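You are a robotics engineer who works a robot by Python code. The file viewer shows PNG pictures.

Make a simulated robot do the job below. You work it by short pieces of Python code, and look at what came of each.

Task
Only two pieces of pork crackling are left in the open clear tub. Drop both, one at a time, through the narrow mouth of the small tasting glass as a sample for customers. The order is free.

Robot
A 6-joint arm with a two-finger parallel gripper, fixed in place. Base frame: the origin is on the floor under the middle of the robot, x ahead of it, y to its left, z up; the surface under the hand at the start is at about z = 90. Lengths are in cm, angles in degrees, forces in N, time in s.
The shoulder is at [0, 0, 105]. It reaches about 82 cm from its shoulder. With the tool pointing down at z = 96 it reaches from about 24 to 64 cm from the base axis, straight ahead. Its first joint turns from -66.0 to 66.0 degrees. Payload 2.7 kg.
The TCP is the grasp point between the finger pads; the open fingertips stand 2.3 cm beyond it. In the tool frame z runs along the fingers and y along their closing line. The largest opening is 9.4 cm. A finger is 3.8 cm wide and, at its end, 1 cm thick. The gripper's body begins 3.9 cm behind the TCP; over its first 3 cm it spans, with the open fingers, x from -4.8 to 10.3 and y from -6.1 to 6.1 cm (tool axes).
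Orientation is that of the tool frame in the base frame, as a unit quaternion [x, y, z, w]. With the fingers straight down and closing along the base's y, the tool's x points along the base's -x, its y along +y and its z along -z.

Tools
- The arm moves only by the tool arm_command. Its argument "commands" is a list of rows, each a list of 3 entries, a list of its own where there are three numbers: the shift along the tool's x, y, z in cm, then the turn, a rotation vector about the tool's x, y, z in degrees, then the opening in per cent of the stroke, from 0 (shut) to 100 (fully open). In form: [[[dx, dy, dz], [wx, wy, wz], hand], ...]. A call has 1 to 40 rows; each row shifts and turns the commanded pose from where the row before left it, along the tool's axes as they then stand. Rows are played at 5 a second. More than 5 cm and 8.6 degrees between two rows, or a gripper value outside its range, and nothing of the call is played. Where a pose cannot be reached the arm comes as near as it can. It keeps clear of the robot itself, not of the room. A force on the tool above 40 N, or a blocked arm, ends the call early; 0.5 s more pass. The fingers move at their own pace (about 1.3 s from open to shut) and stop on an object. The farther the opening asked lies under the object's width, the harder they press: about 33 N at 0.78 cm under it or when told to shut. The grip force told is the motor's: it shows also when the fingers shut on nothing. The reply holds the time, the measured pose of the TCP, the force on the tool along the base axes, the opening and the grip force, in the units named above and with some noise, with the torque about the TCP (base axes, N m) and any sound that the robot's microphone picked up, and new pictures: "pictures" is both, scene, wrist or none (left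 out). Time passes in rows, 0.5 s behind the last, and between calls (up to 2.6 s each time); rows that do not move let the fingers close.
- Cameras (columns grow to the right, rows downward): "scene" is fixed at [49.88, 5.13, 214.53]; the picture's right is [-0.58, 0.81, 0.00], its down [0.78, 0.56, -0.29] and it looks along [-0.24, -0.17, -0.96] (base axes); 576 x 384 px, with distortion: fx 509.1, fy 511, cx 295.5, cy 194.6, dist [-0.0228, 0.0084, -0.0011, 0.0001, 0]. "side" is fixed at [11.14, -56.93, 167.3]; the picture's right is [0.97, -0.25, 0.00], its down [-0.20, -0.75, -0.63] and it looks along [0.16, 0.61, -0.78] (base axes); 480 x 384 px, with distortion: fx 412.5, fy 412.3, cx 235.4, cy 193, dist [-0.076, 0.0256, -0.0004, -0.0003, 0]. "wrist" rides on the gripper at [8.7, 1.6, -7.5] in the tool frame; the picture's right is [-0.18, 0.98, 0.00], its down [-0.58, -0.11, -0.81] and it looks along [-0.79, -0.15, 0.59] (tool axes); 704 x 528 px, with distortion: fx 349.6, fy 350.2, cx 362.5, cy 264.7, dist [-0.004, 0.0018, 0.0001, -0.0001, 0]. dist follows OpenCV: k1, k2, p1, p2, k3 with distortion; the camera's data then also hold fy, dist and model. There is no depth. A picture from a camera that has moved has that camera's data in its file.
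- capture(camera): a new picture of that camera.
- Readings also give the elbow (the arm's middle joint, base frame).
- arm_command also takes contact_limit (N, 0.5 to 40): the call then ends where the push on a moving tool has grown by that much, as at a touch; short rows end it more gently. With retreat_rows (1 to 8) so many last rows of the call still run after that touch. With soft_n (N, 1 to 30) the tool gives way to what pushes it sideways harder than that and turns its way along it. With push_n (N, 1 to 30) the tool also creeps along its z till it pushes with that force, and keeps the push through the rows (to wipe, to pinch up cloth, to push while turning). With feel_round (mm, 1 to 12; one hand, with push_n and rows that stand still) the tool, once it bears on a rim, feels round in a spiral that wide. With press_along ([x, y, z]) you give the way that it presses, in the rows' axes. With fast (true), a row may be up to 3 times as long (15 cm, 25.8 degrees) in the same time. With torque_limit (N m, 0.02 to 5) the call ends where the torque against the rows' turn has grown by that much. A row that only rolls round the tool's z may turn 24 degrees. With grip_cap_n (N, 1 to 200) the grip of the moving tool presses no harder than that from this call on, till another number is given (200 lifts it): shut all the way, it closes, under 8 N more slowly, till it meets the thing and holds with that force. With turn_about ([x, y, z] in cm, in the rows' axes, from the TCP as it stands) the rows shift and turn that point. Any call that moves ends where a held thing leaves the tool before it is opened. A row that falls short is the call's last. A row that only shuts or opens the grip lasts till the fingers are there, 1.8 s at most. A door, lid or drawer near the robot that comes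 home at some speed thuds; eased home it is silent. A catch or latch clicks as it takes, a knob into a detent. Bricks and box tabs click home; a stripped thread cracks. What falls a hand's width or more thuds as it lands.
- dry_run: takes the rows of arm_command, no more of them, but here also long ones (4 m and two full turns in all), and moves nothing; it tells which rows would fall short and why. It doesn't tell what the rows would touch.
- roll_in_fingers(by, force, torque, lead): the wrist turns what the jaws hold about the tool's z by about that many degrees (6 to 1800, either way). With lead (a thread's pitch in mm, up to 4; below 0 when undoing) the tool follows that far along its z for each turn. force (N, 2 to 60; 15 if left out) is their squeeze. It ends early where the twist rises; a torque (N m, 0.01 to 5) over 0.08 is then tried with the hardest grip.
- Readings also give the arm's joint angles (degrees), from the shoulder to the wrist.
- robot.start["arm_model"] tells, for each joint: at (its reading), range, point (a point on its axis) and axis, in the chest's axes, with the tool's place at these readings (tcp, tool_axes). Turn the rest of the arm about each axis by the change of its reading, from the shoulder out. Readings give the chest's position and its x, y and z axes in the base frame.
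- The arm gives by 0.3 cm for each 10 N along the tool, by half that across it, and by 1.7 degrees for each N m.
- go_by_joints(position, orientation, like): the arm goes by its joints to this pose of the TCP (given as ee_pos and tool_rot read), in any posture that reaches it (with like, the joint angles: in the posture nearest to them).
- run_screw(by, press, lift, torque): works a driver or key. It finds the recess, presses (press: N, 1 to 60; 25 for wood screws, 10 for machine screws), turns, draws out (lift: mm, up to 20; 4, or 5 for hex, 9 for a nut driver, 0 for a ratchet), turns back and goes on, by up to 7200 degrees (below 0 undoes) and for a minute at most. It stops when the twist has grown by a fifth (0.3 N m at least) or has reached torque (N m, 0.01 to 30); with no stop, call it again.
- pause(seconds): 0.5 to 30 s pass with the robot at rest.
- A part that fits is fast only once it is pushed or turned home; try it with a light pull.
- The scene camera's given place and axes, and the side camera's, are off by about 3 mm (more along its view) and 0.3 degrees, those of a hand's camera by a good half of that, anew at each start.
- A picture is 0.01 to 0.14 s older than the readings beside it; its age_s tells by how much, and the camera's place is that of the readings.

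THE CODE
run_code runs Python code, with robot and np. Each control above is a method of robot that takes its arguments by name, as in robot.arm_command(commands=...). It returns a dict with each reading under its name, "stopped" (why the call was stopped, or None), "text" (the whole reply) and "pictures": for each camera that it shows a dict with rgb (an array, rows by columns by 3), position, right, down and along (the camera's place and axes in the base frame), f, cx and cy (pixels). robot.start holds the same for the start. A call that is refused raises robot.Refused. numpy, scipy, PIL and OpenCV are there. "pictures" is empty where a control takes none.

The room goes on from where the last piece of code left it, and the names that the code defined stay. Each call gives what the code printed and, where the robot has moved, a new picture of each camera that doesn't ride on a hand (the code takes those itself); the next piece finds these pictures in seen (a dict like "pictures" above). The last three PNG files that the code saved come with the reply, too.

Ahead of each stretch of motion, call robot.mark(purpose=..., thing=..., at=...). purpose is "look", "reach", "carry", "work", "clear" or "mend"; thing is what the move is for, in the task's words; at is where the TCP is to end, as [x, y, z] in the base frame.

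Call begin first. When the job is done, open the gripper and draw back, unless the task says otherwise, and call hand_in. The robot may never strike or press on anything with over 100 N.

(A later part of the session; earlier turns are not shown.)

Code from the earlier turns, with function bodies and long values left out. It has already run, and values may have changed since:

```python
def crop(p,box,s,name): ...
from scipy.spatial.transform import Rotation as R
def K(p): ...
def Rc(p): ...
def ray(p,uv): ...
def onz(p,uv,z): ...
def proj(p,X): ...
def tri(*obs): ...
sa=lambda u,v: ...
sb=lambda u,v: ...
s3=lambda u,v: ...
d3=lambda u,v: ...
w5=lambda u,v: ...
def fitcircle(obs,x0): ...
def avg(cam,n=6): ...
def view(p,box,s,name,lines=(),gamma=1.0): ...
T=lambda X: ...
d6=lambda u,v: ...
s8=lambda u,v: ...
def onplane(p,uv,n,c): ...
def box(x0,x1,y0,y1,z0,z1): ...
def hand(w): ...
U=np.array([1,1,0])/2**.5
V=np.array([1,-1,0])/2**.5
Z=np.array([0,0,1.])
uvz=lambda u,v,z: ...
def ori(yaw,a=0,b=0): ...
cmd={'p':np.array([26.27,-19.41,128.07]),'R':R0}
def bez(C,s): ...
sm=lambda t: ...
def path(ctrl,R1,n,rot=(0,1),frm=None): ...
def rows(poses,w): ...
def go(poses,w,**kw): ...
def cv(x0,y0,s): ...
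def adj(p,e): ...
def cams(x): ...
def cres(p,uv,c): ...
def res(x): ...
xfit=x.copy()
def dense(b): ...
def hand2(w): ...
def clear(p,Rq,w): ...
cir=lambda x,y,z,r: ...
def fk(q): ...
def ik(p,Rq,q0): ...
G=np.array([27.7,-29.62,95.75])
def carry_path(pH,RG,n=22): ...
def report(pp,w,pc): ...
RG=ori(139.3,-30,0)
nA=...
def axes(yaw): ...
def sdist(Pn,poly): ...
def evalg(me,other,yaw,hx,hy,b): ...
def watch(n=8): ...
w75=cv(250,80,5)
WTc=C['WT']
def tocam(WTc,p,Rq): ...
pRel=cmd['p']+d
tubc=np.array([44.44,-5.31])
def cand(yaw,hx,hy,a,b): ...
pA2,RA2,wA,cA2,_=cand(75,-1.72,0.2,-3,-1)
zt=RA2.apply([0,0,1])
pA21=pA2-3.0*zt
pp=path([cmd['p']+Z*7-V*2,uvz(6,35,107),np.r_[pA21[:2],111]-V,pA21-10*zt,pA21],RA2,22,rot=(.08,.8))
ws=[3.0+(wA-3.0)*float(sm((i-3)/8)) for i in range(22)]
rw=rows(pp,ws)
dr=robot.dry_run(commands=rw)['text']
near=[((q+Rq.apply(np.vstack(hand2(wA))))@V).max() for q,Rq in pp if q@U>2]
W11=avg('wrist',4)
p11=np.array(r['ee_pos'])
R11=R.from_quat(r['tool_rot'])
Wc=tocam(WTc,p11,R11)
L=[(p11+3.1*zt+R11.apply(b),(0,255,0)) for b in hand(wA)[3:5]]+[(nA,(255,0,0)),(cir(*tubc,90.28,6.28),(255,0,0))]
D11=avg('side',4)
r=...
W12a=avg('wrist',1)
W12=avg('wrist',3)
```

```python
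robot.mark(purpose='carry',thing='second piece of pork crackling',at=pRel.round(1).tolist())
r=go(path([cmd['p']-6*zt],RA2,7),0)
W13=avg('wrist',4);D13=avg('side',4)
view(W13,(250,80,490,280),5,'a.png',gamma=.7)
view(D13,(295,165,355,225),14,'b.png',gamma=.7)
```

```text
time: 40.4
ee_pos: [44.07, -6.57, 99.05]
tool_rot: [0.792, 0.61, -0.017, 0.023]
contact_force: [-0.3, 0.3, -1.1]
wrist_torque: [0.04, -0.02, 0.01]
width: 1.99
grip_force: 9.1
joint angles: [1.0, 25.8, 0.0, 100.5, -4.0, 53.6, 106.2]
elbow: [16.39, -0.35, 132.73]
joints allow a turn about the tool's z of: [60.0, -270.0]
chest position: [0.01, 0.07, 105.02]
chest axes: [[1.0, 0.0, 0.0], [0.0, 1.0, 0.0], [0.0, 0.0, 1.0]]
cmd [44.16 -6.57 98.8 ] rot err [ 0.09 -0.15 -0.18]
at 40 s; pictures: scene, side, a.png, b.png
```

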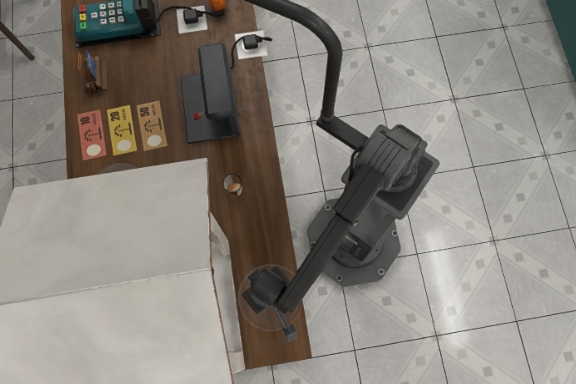

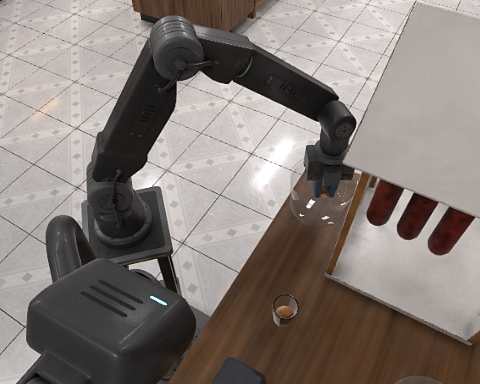

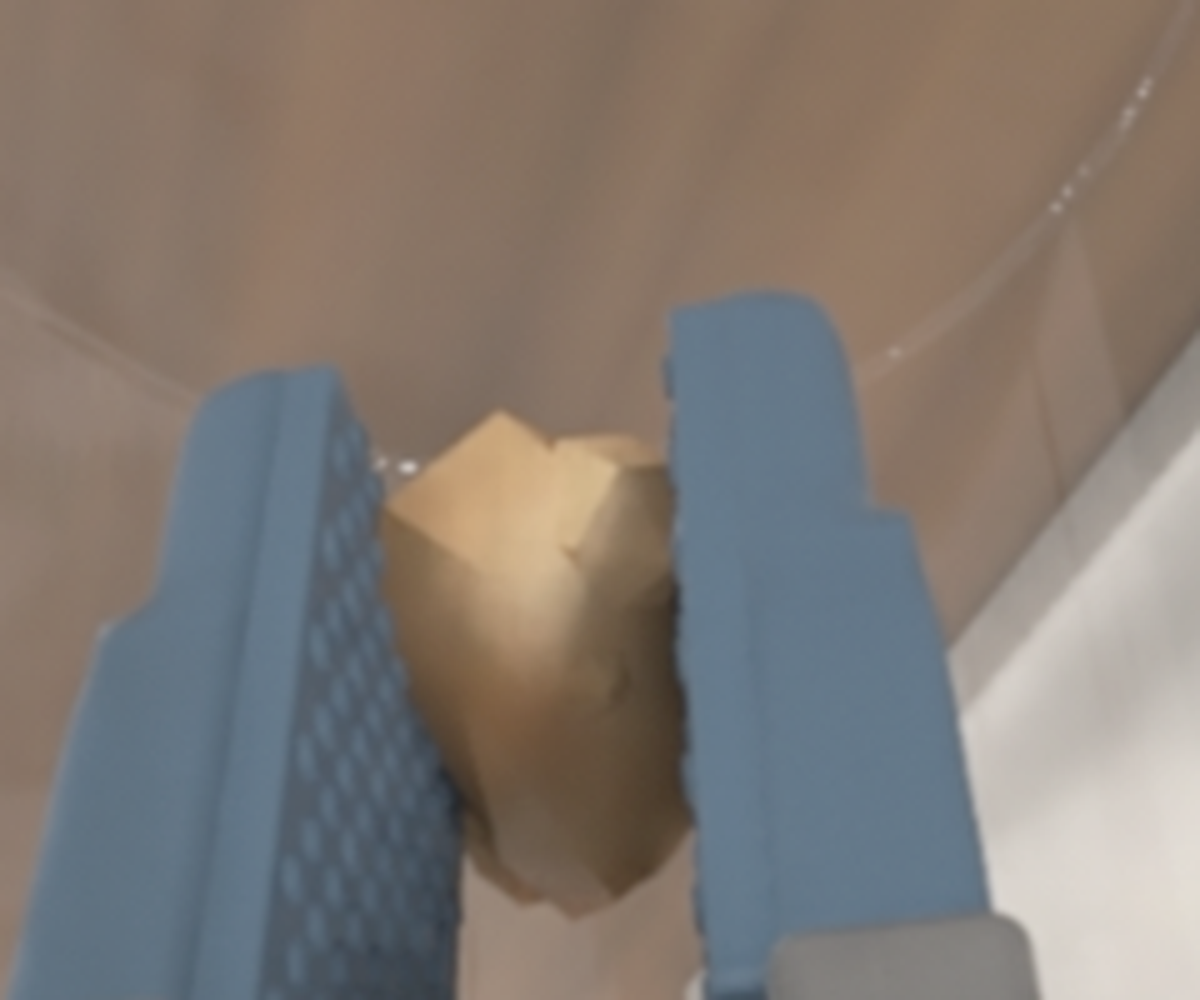

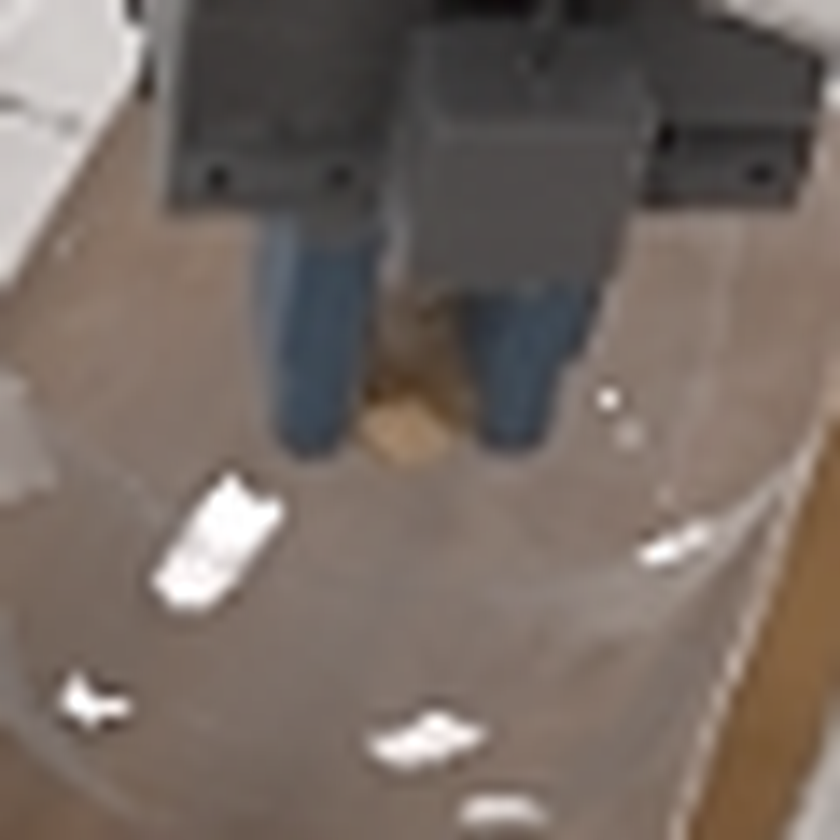

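```python
print(onz(WTc,w75(545,660),1.6),onz(WTc,w75(502,410),2.1),onz(WTc,w75(575,918),1.1))
pcA=np.array([-0.6,0,1.6]);exg,eyg=axes(139.3)
pRel2=pRel+exg*0.47+eyg*0.17
pp=path([cmd['p']+Z*9,uvz(24,35.5,108),uvz(4,36.5,107),pRel2+Z*6,pRel2],RG,25,rot=(.12,.9))
report(pp[::2],2.0,pcA)
rw=rows(pp,0);print(np.max([np.linalg.norm(r_[1]) for r_ in rw]))
near=[((q+Rq.apply(np.vstack(hand2(2))))@V).max() for q,Rq in pp if q@U>2]
assert min(clear(q,Rq,2)[0] for q,Rq in pp if q@U>8)>1.5 and max(near)<42.3 and 'every row' in robot.dry_run(commands=rw)['text']
robot.mark(purpose='carry',thing='second piece of pork crackling',at=pRel2.round(1).tolist())
r=go(pp,0)
W14=avg('wrist',4);S14=avg('scene',6);D14=avg('side',4)
p9=np.array(r['ee_pos']);R9=R.from_quat(r['tool_rot']);Wc=tocam(WTc,p9,R9);Wc['rgb']=W14['rgb']
c9=p9+R9.apply(pcA);print(c9)
L=[(cir(c9[0],c9[1],95.85,2.35),(0,255,0)),([c9],(255,0,0))]
view(Wc,(230,0,500,300),4,'a.png',L,gamma=.8)
view(adj(D14,xfit[6:12]),(260,280,315,335),16,'b.png',L,gamma=.6)
view(adj(S14,xfit[:6]),(210,160,260,205),18,'c.png',L,gamma=.6)
```

```text
[-0.35938858 -0.15884985  1.6       ] [ 1.39639528 -0.10374102  2.1       ] [-2.73307214 -0.36946406  1.1       ]
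uvz [26.6 35.9 99. ] tub 3.04 low 96.1 maxv 41.2 [  1.  26. 100.  -4.  54. 106.]
uvz [ 26.5  35.9 100.3] tub 3.15 low 97.4 maxv 41.2 [  1.  25. 100.  -4.  56. 106.]
uvz [ 26.2  35.9 102.6] tub 9 low 99.7 maxv 41.1 [  1.  22.  99.  -5.  58. 104.]
uvz [ 24.3  35.9 105.1] tub 9 low 102.3 maxv 40.9 [  2.  18. 101.  -7.  60.  99.]
uvz [ 20.7  36.  106.4] tub 9 low 103.6 maxv 40.6 [  5.  13. 106. -10.  57.  91.]
uvz [ 16.5  36.3 106.7] tub 9 low 104.0 maxv 40.3 [  9.   8. 113. -14.  52.  81.]
uvz [ 12.1  36.8 106.5] tub 9 low 103.9 maxv 40.2 [ 14.   4. 119. -17.  45.  69.]
uvz [  7.9  37.3 105.9] tub 9 low 103.4 maxv 40.4 [ 21.   1. 125. -19.  37.  54.]
uvz [  4.   38.  104.9] tub 9 low 102.4 maxv 40.9 [ 28.   0. 128. -17.  29.  38.]
uvz [  0.8  38.7 103.5] tub 9 low 101.0 maxv 41.5 [ 35.   2. 130. -11.  21.  21.]
uvz [ -1.   39.2 101.5] tub -23.84 low 99.1 maxv 42.1 [ 39.   5. 130.  -4.  16.   7.]
uvz [-1.5 39.4 99.7] tub -24.69 low 97.3 maxv 42.4 [ 40.   7. 131.  -2.  12.   2.]
uvz [-1.5 39.4 99. ] tub -24.78 low 96.6 maxv 42.4 [ 40.   8. 131.  -2.  11.   2.]
5.292933370069947
time: 45.8
ee_pos: [26.67, -29.06, 99.1]
tool_rot: [0.336, 0.906, -0.09, 0.24]
contact_force: [0.5, 1.4, -1.2]
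wrist_torque: [0.01, 0.02, -0.03]
width: 1.99
grip_force: 8.8
joint angles: [40.3, 8.2, 0.0, 130.6, -1.3, 11.5, 1.5]
elbow: [5.28, -4.64, 136.34]
joints allow a turn about the tool's z of: [170.0, -180.0]
chest position: [0.01, 0.07, 105.02]
chest axes: [[1.0, 0.0, 0.0], [0.0, 1.0, 0.0], [0.0, 0.0, 1.0]]
cmd [ 26.79 -28.98  99.02] rot err [ 0.1   0.29 -0.03]
[ 27.66466897 -29.91884302  98.0077444 ]
at 46 s; pictures: scene, side, a.png, b.png, c.png
```

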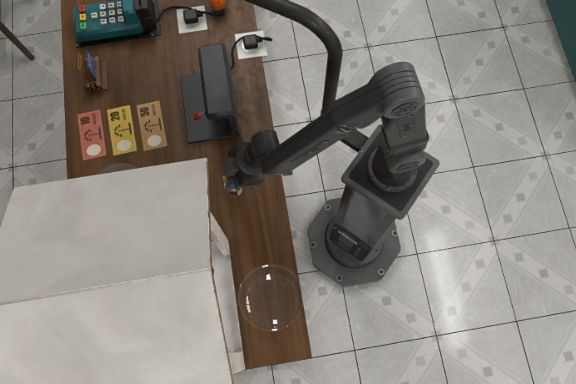

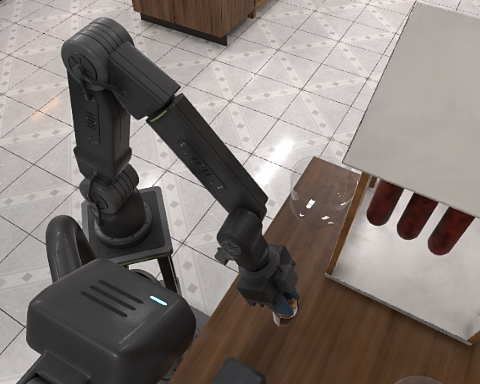

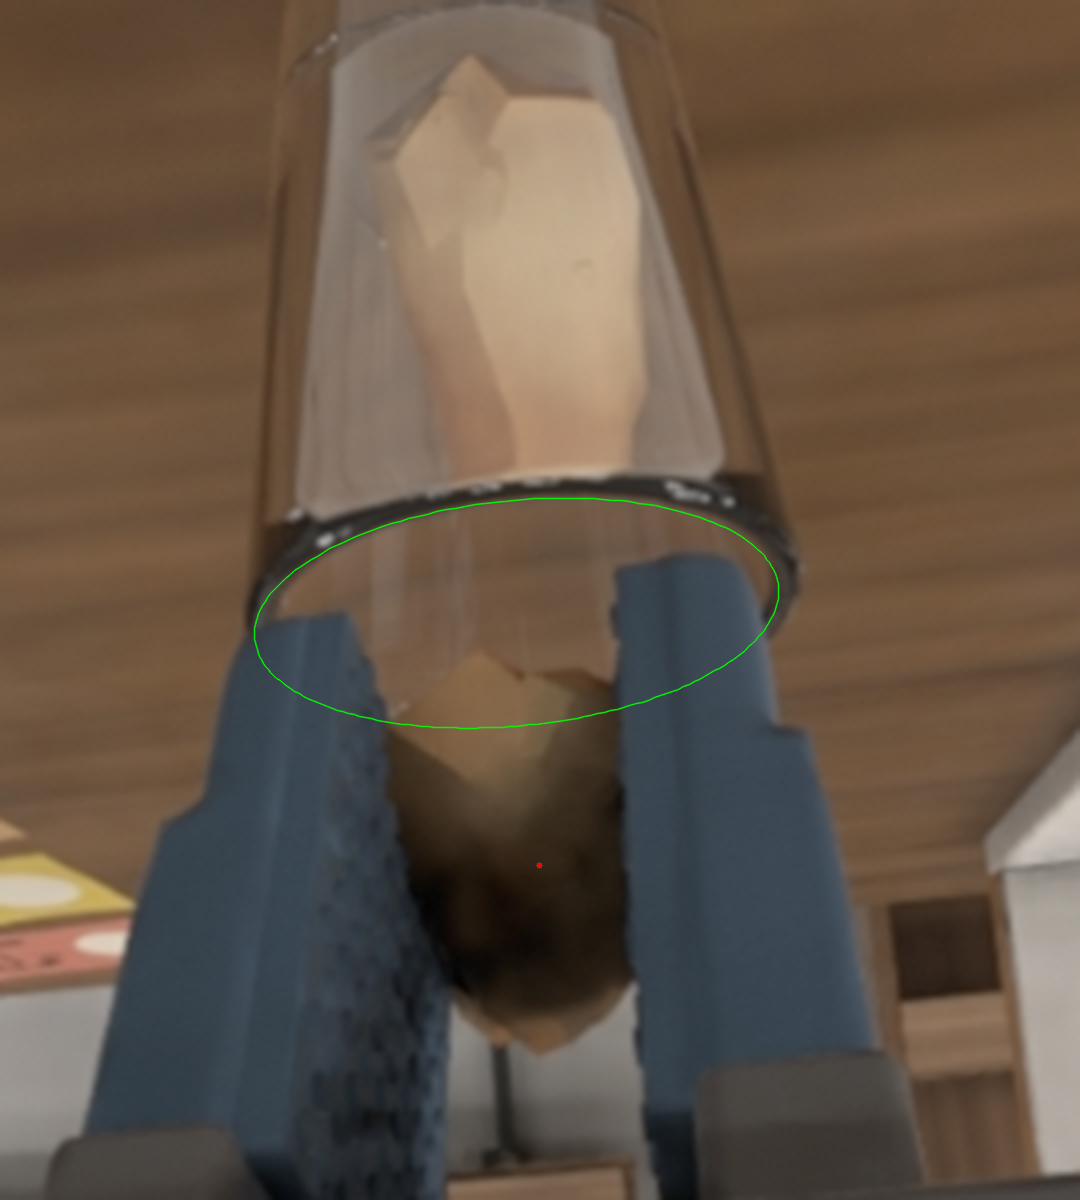

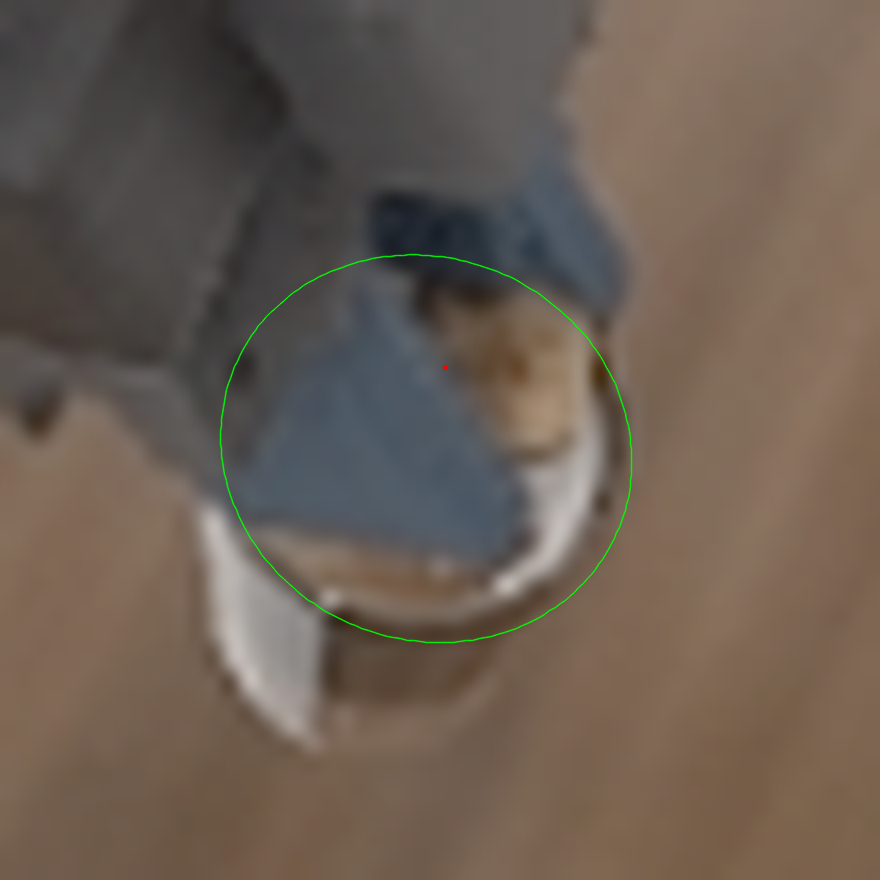

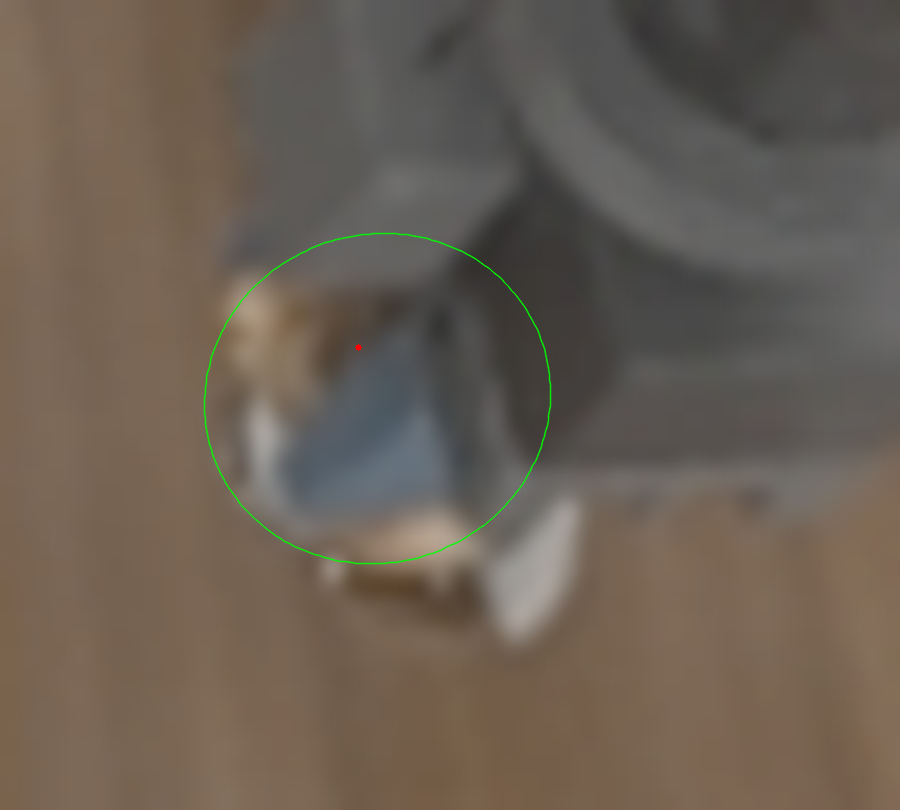

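```python
robot.mark(purpose='clear',thing='second piece of pork crackling',at=cmd['p'].round(1).tolist())
r=go([(cmd['p'],cmd['R'])],3.2)
Wx=avg('wrist',3);W15=avg('wrist',3);Wc['rgb']=W15['rgb'];D15=avg('side',4)
view(Wc,(230,0,500,300),4,'a.png',gamma=.8)
view(D15,(260,280,315,335),16,'b.png',gamma=.6)
```

```text
time: 46.6
ee_pos: [26.67, -29.06, 99.1]
tool_rot: [0.336, 0.906, -0.09, 0.24]
contact_force: [-0.4, -0.3, -0.5]
mean force: [0.02, 0.3, 0.05]
wrist_torque: [0.01, -0.01, 0.01]
width: 3.18
grip_force: 0.1
joint angles: [40.3, 8.2, 0.0, 130.6, -1.3, 11.5, 1.5]
elbow: [5.58, -4.87, 136.47]
joints allow a turn about the tool's z of: [170.0, -180.0]
chest position: [0.01, 0.07, 105.02]
chest axes: [[1.0, 0.0, 0.0], [0.0, 1.0, 0.0], [0.0, 0.0, 1.0]]
cmd [ 26.79 -28.98  99.02] rot err [ 0.1   0.29 -0.03]
at 47 s; pictures: scene, side, a.png, b.png
```

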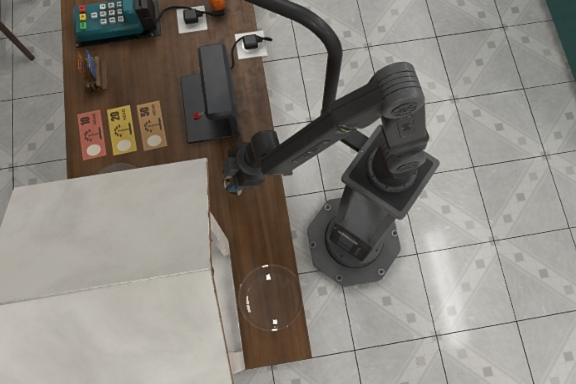

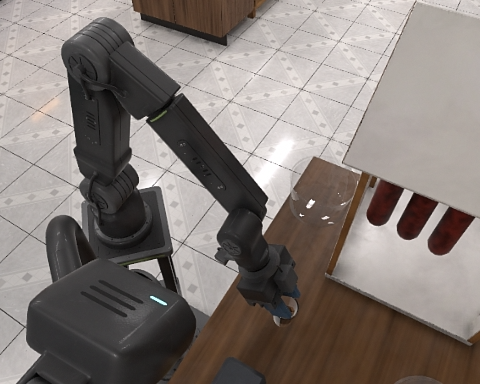

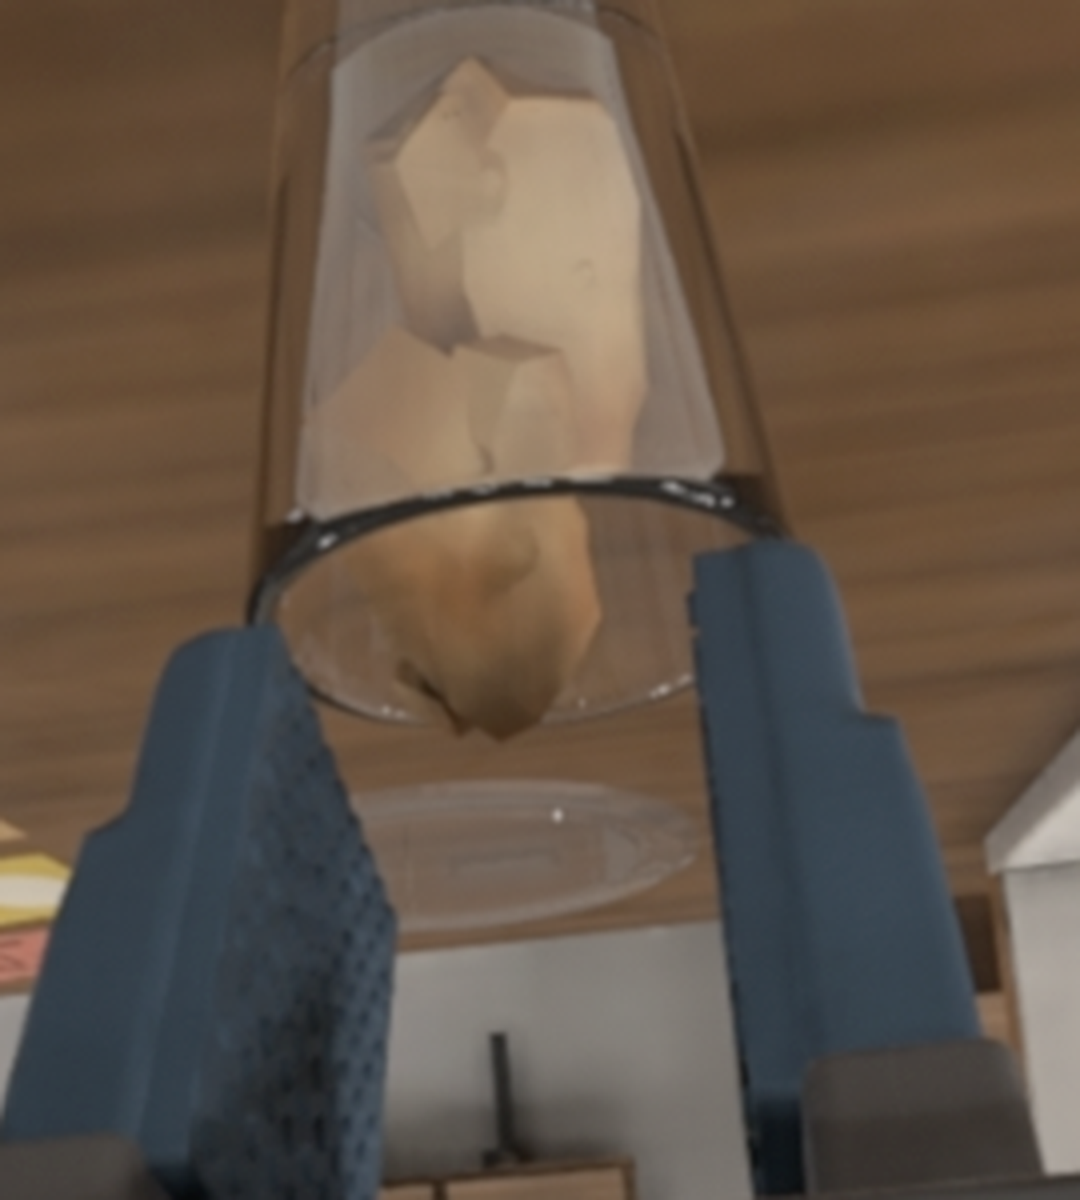

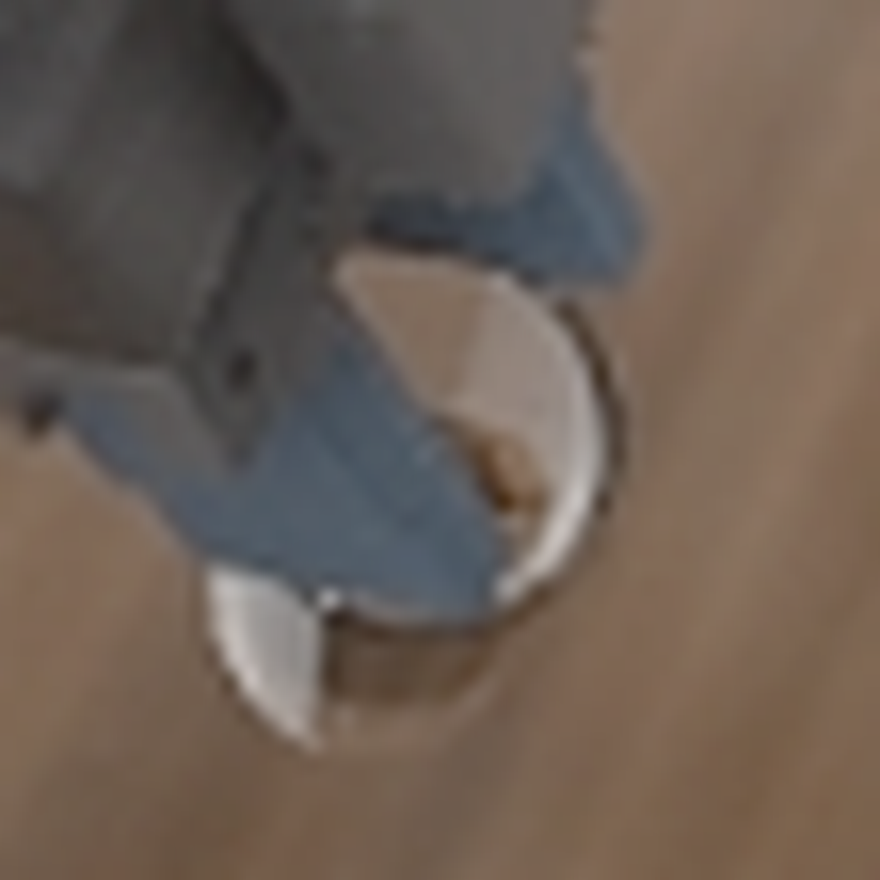

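```python
pE=uvz(0,33.5,112)
pp=path([cmd['p']+Z*6-V*1,pE],RG,10)
ws=[3.2+6.2*float(sm((i-0.5)/6)) for i in range(10)]
assert 'every row' in robot.dry_run(commands=rows(pp,ws))['text']
robot.mark(purpose='clear',thing='tasting glass',at=pE.round(1).tolist())
r=go(pp,ws)
S16=avg('scene',8);D16=avg('side',6)
Sc=adj(S16,xfit[:6]);Dc=adj(D16,xfit[6:12])
L=[(cir(*G,2.33),(0,255,0)),(cir(44.58,-5.25,98.9,7.26),(0,255,0))]
view(Sc,(200,160,320,345),6,'a.png',L,gamma=.8)
view(Dc,(262,285,312,335),16,'b.png',gamma=.8)
view(Sc,(215,165,255,205),20,'c.png',gamma=.8)
```

```text
time: 49.1
ee_pos: [23.61, -23.53, 112.44]
tool_rot: [0.336, 0.906, -0.091, 0.241]
contact_force: [-0.8, -0.1, -0.2]
wrist_torque: [-0.05, 0.01, 0.0]
width: 9.25
grip_force: 0.0
joint angles: [35.1, -16.6, 0.0, 129.0, -4.7, 37.9, 8.5]
elbow: [-5.33, 3.94, 136.68]
joints allow a turn about the tool's z of: [160.0, -180.0]
chest position: [0.01, 0.07, 105.02]
chest axes: [[1.0, 0.0, 0.0], [0.0, 1.0, 0.0], [0.0, 0.0, 1.0]]
cmd [ 23.69 -23.69 112.  ] rot err [ 0.17  0.15 -0.05]
at 49 s; pictures: scene, side, a.png, b.png, c.png
```

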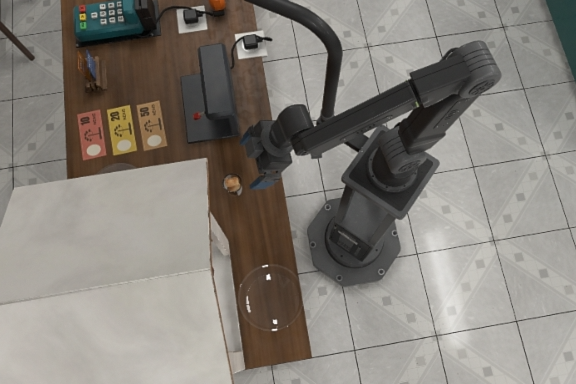

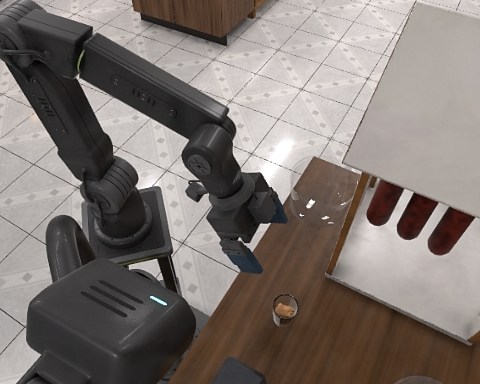

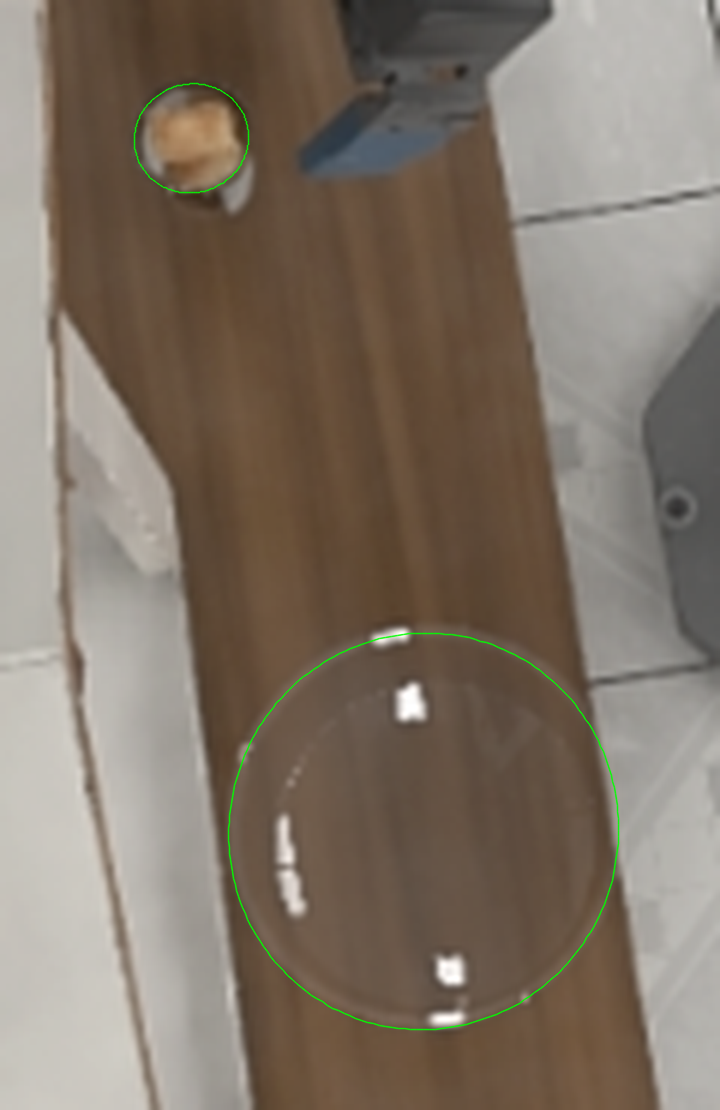

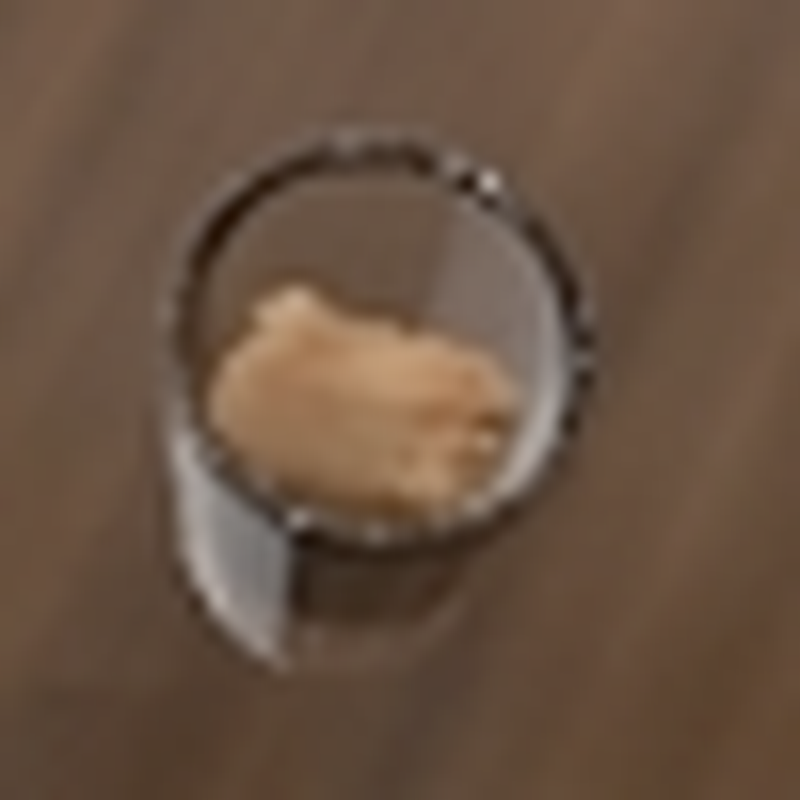

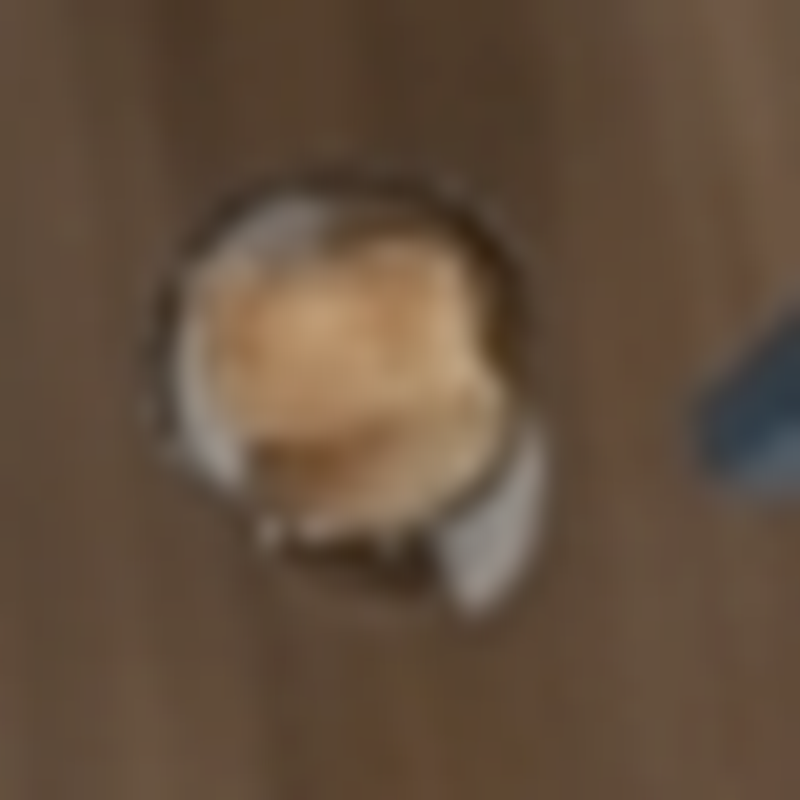

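Request:
hand_in()

```text
Handed in.
```

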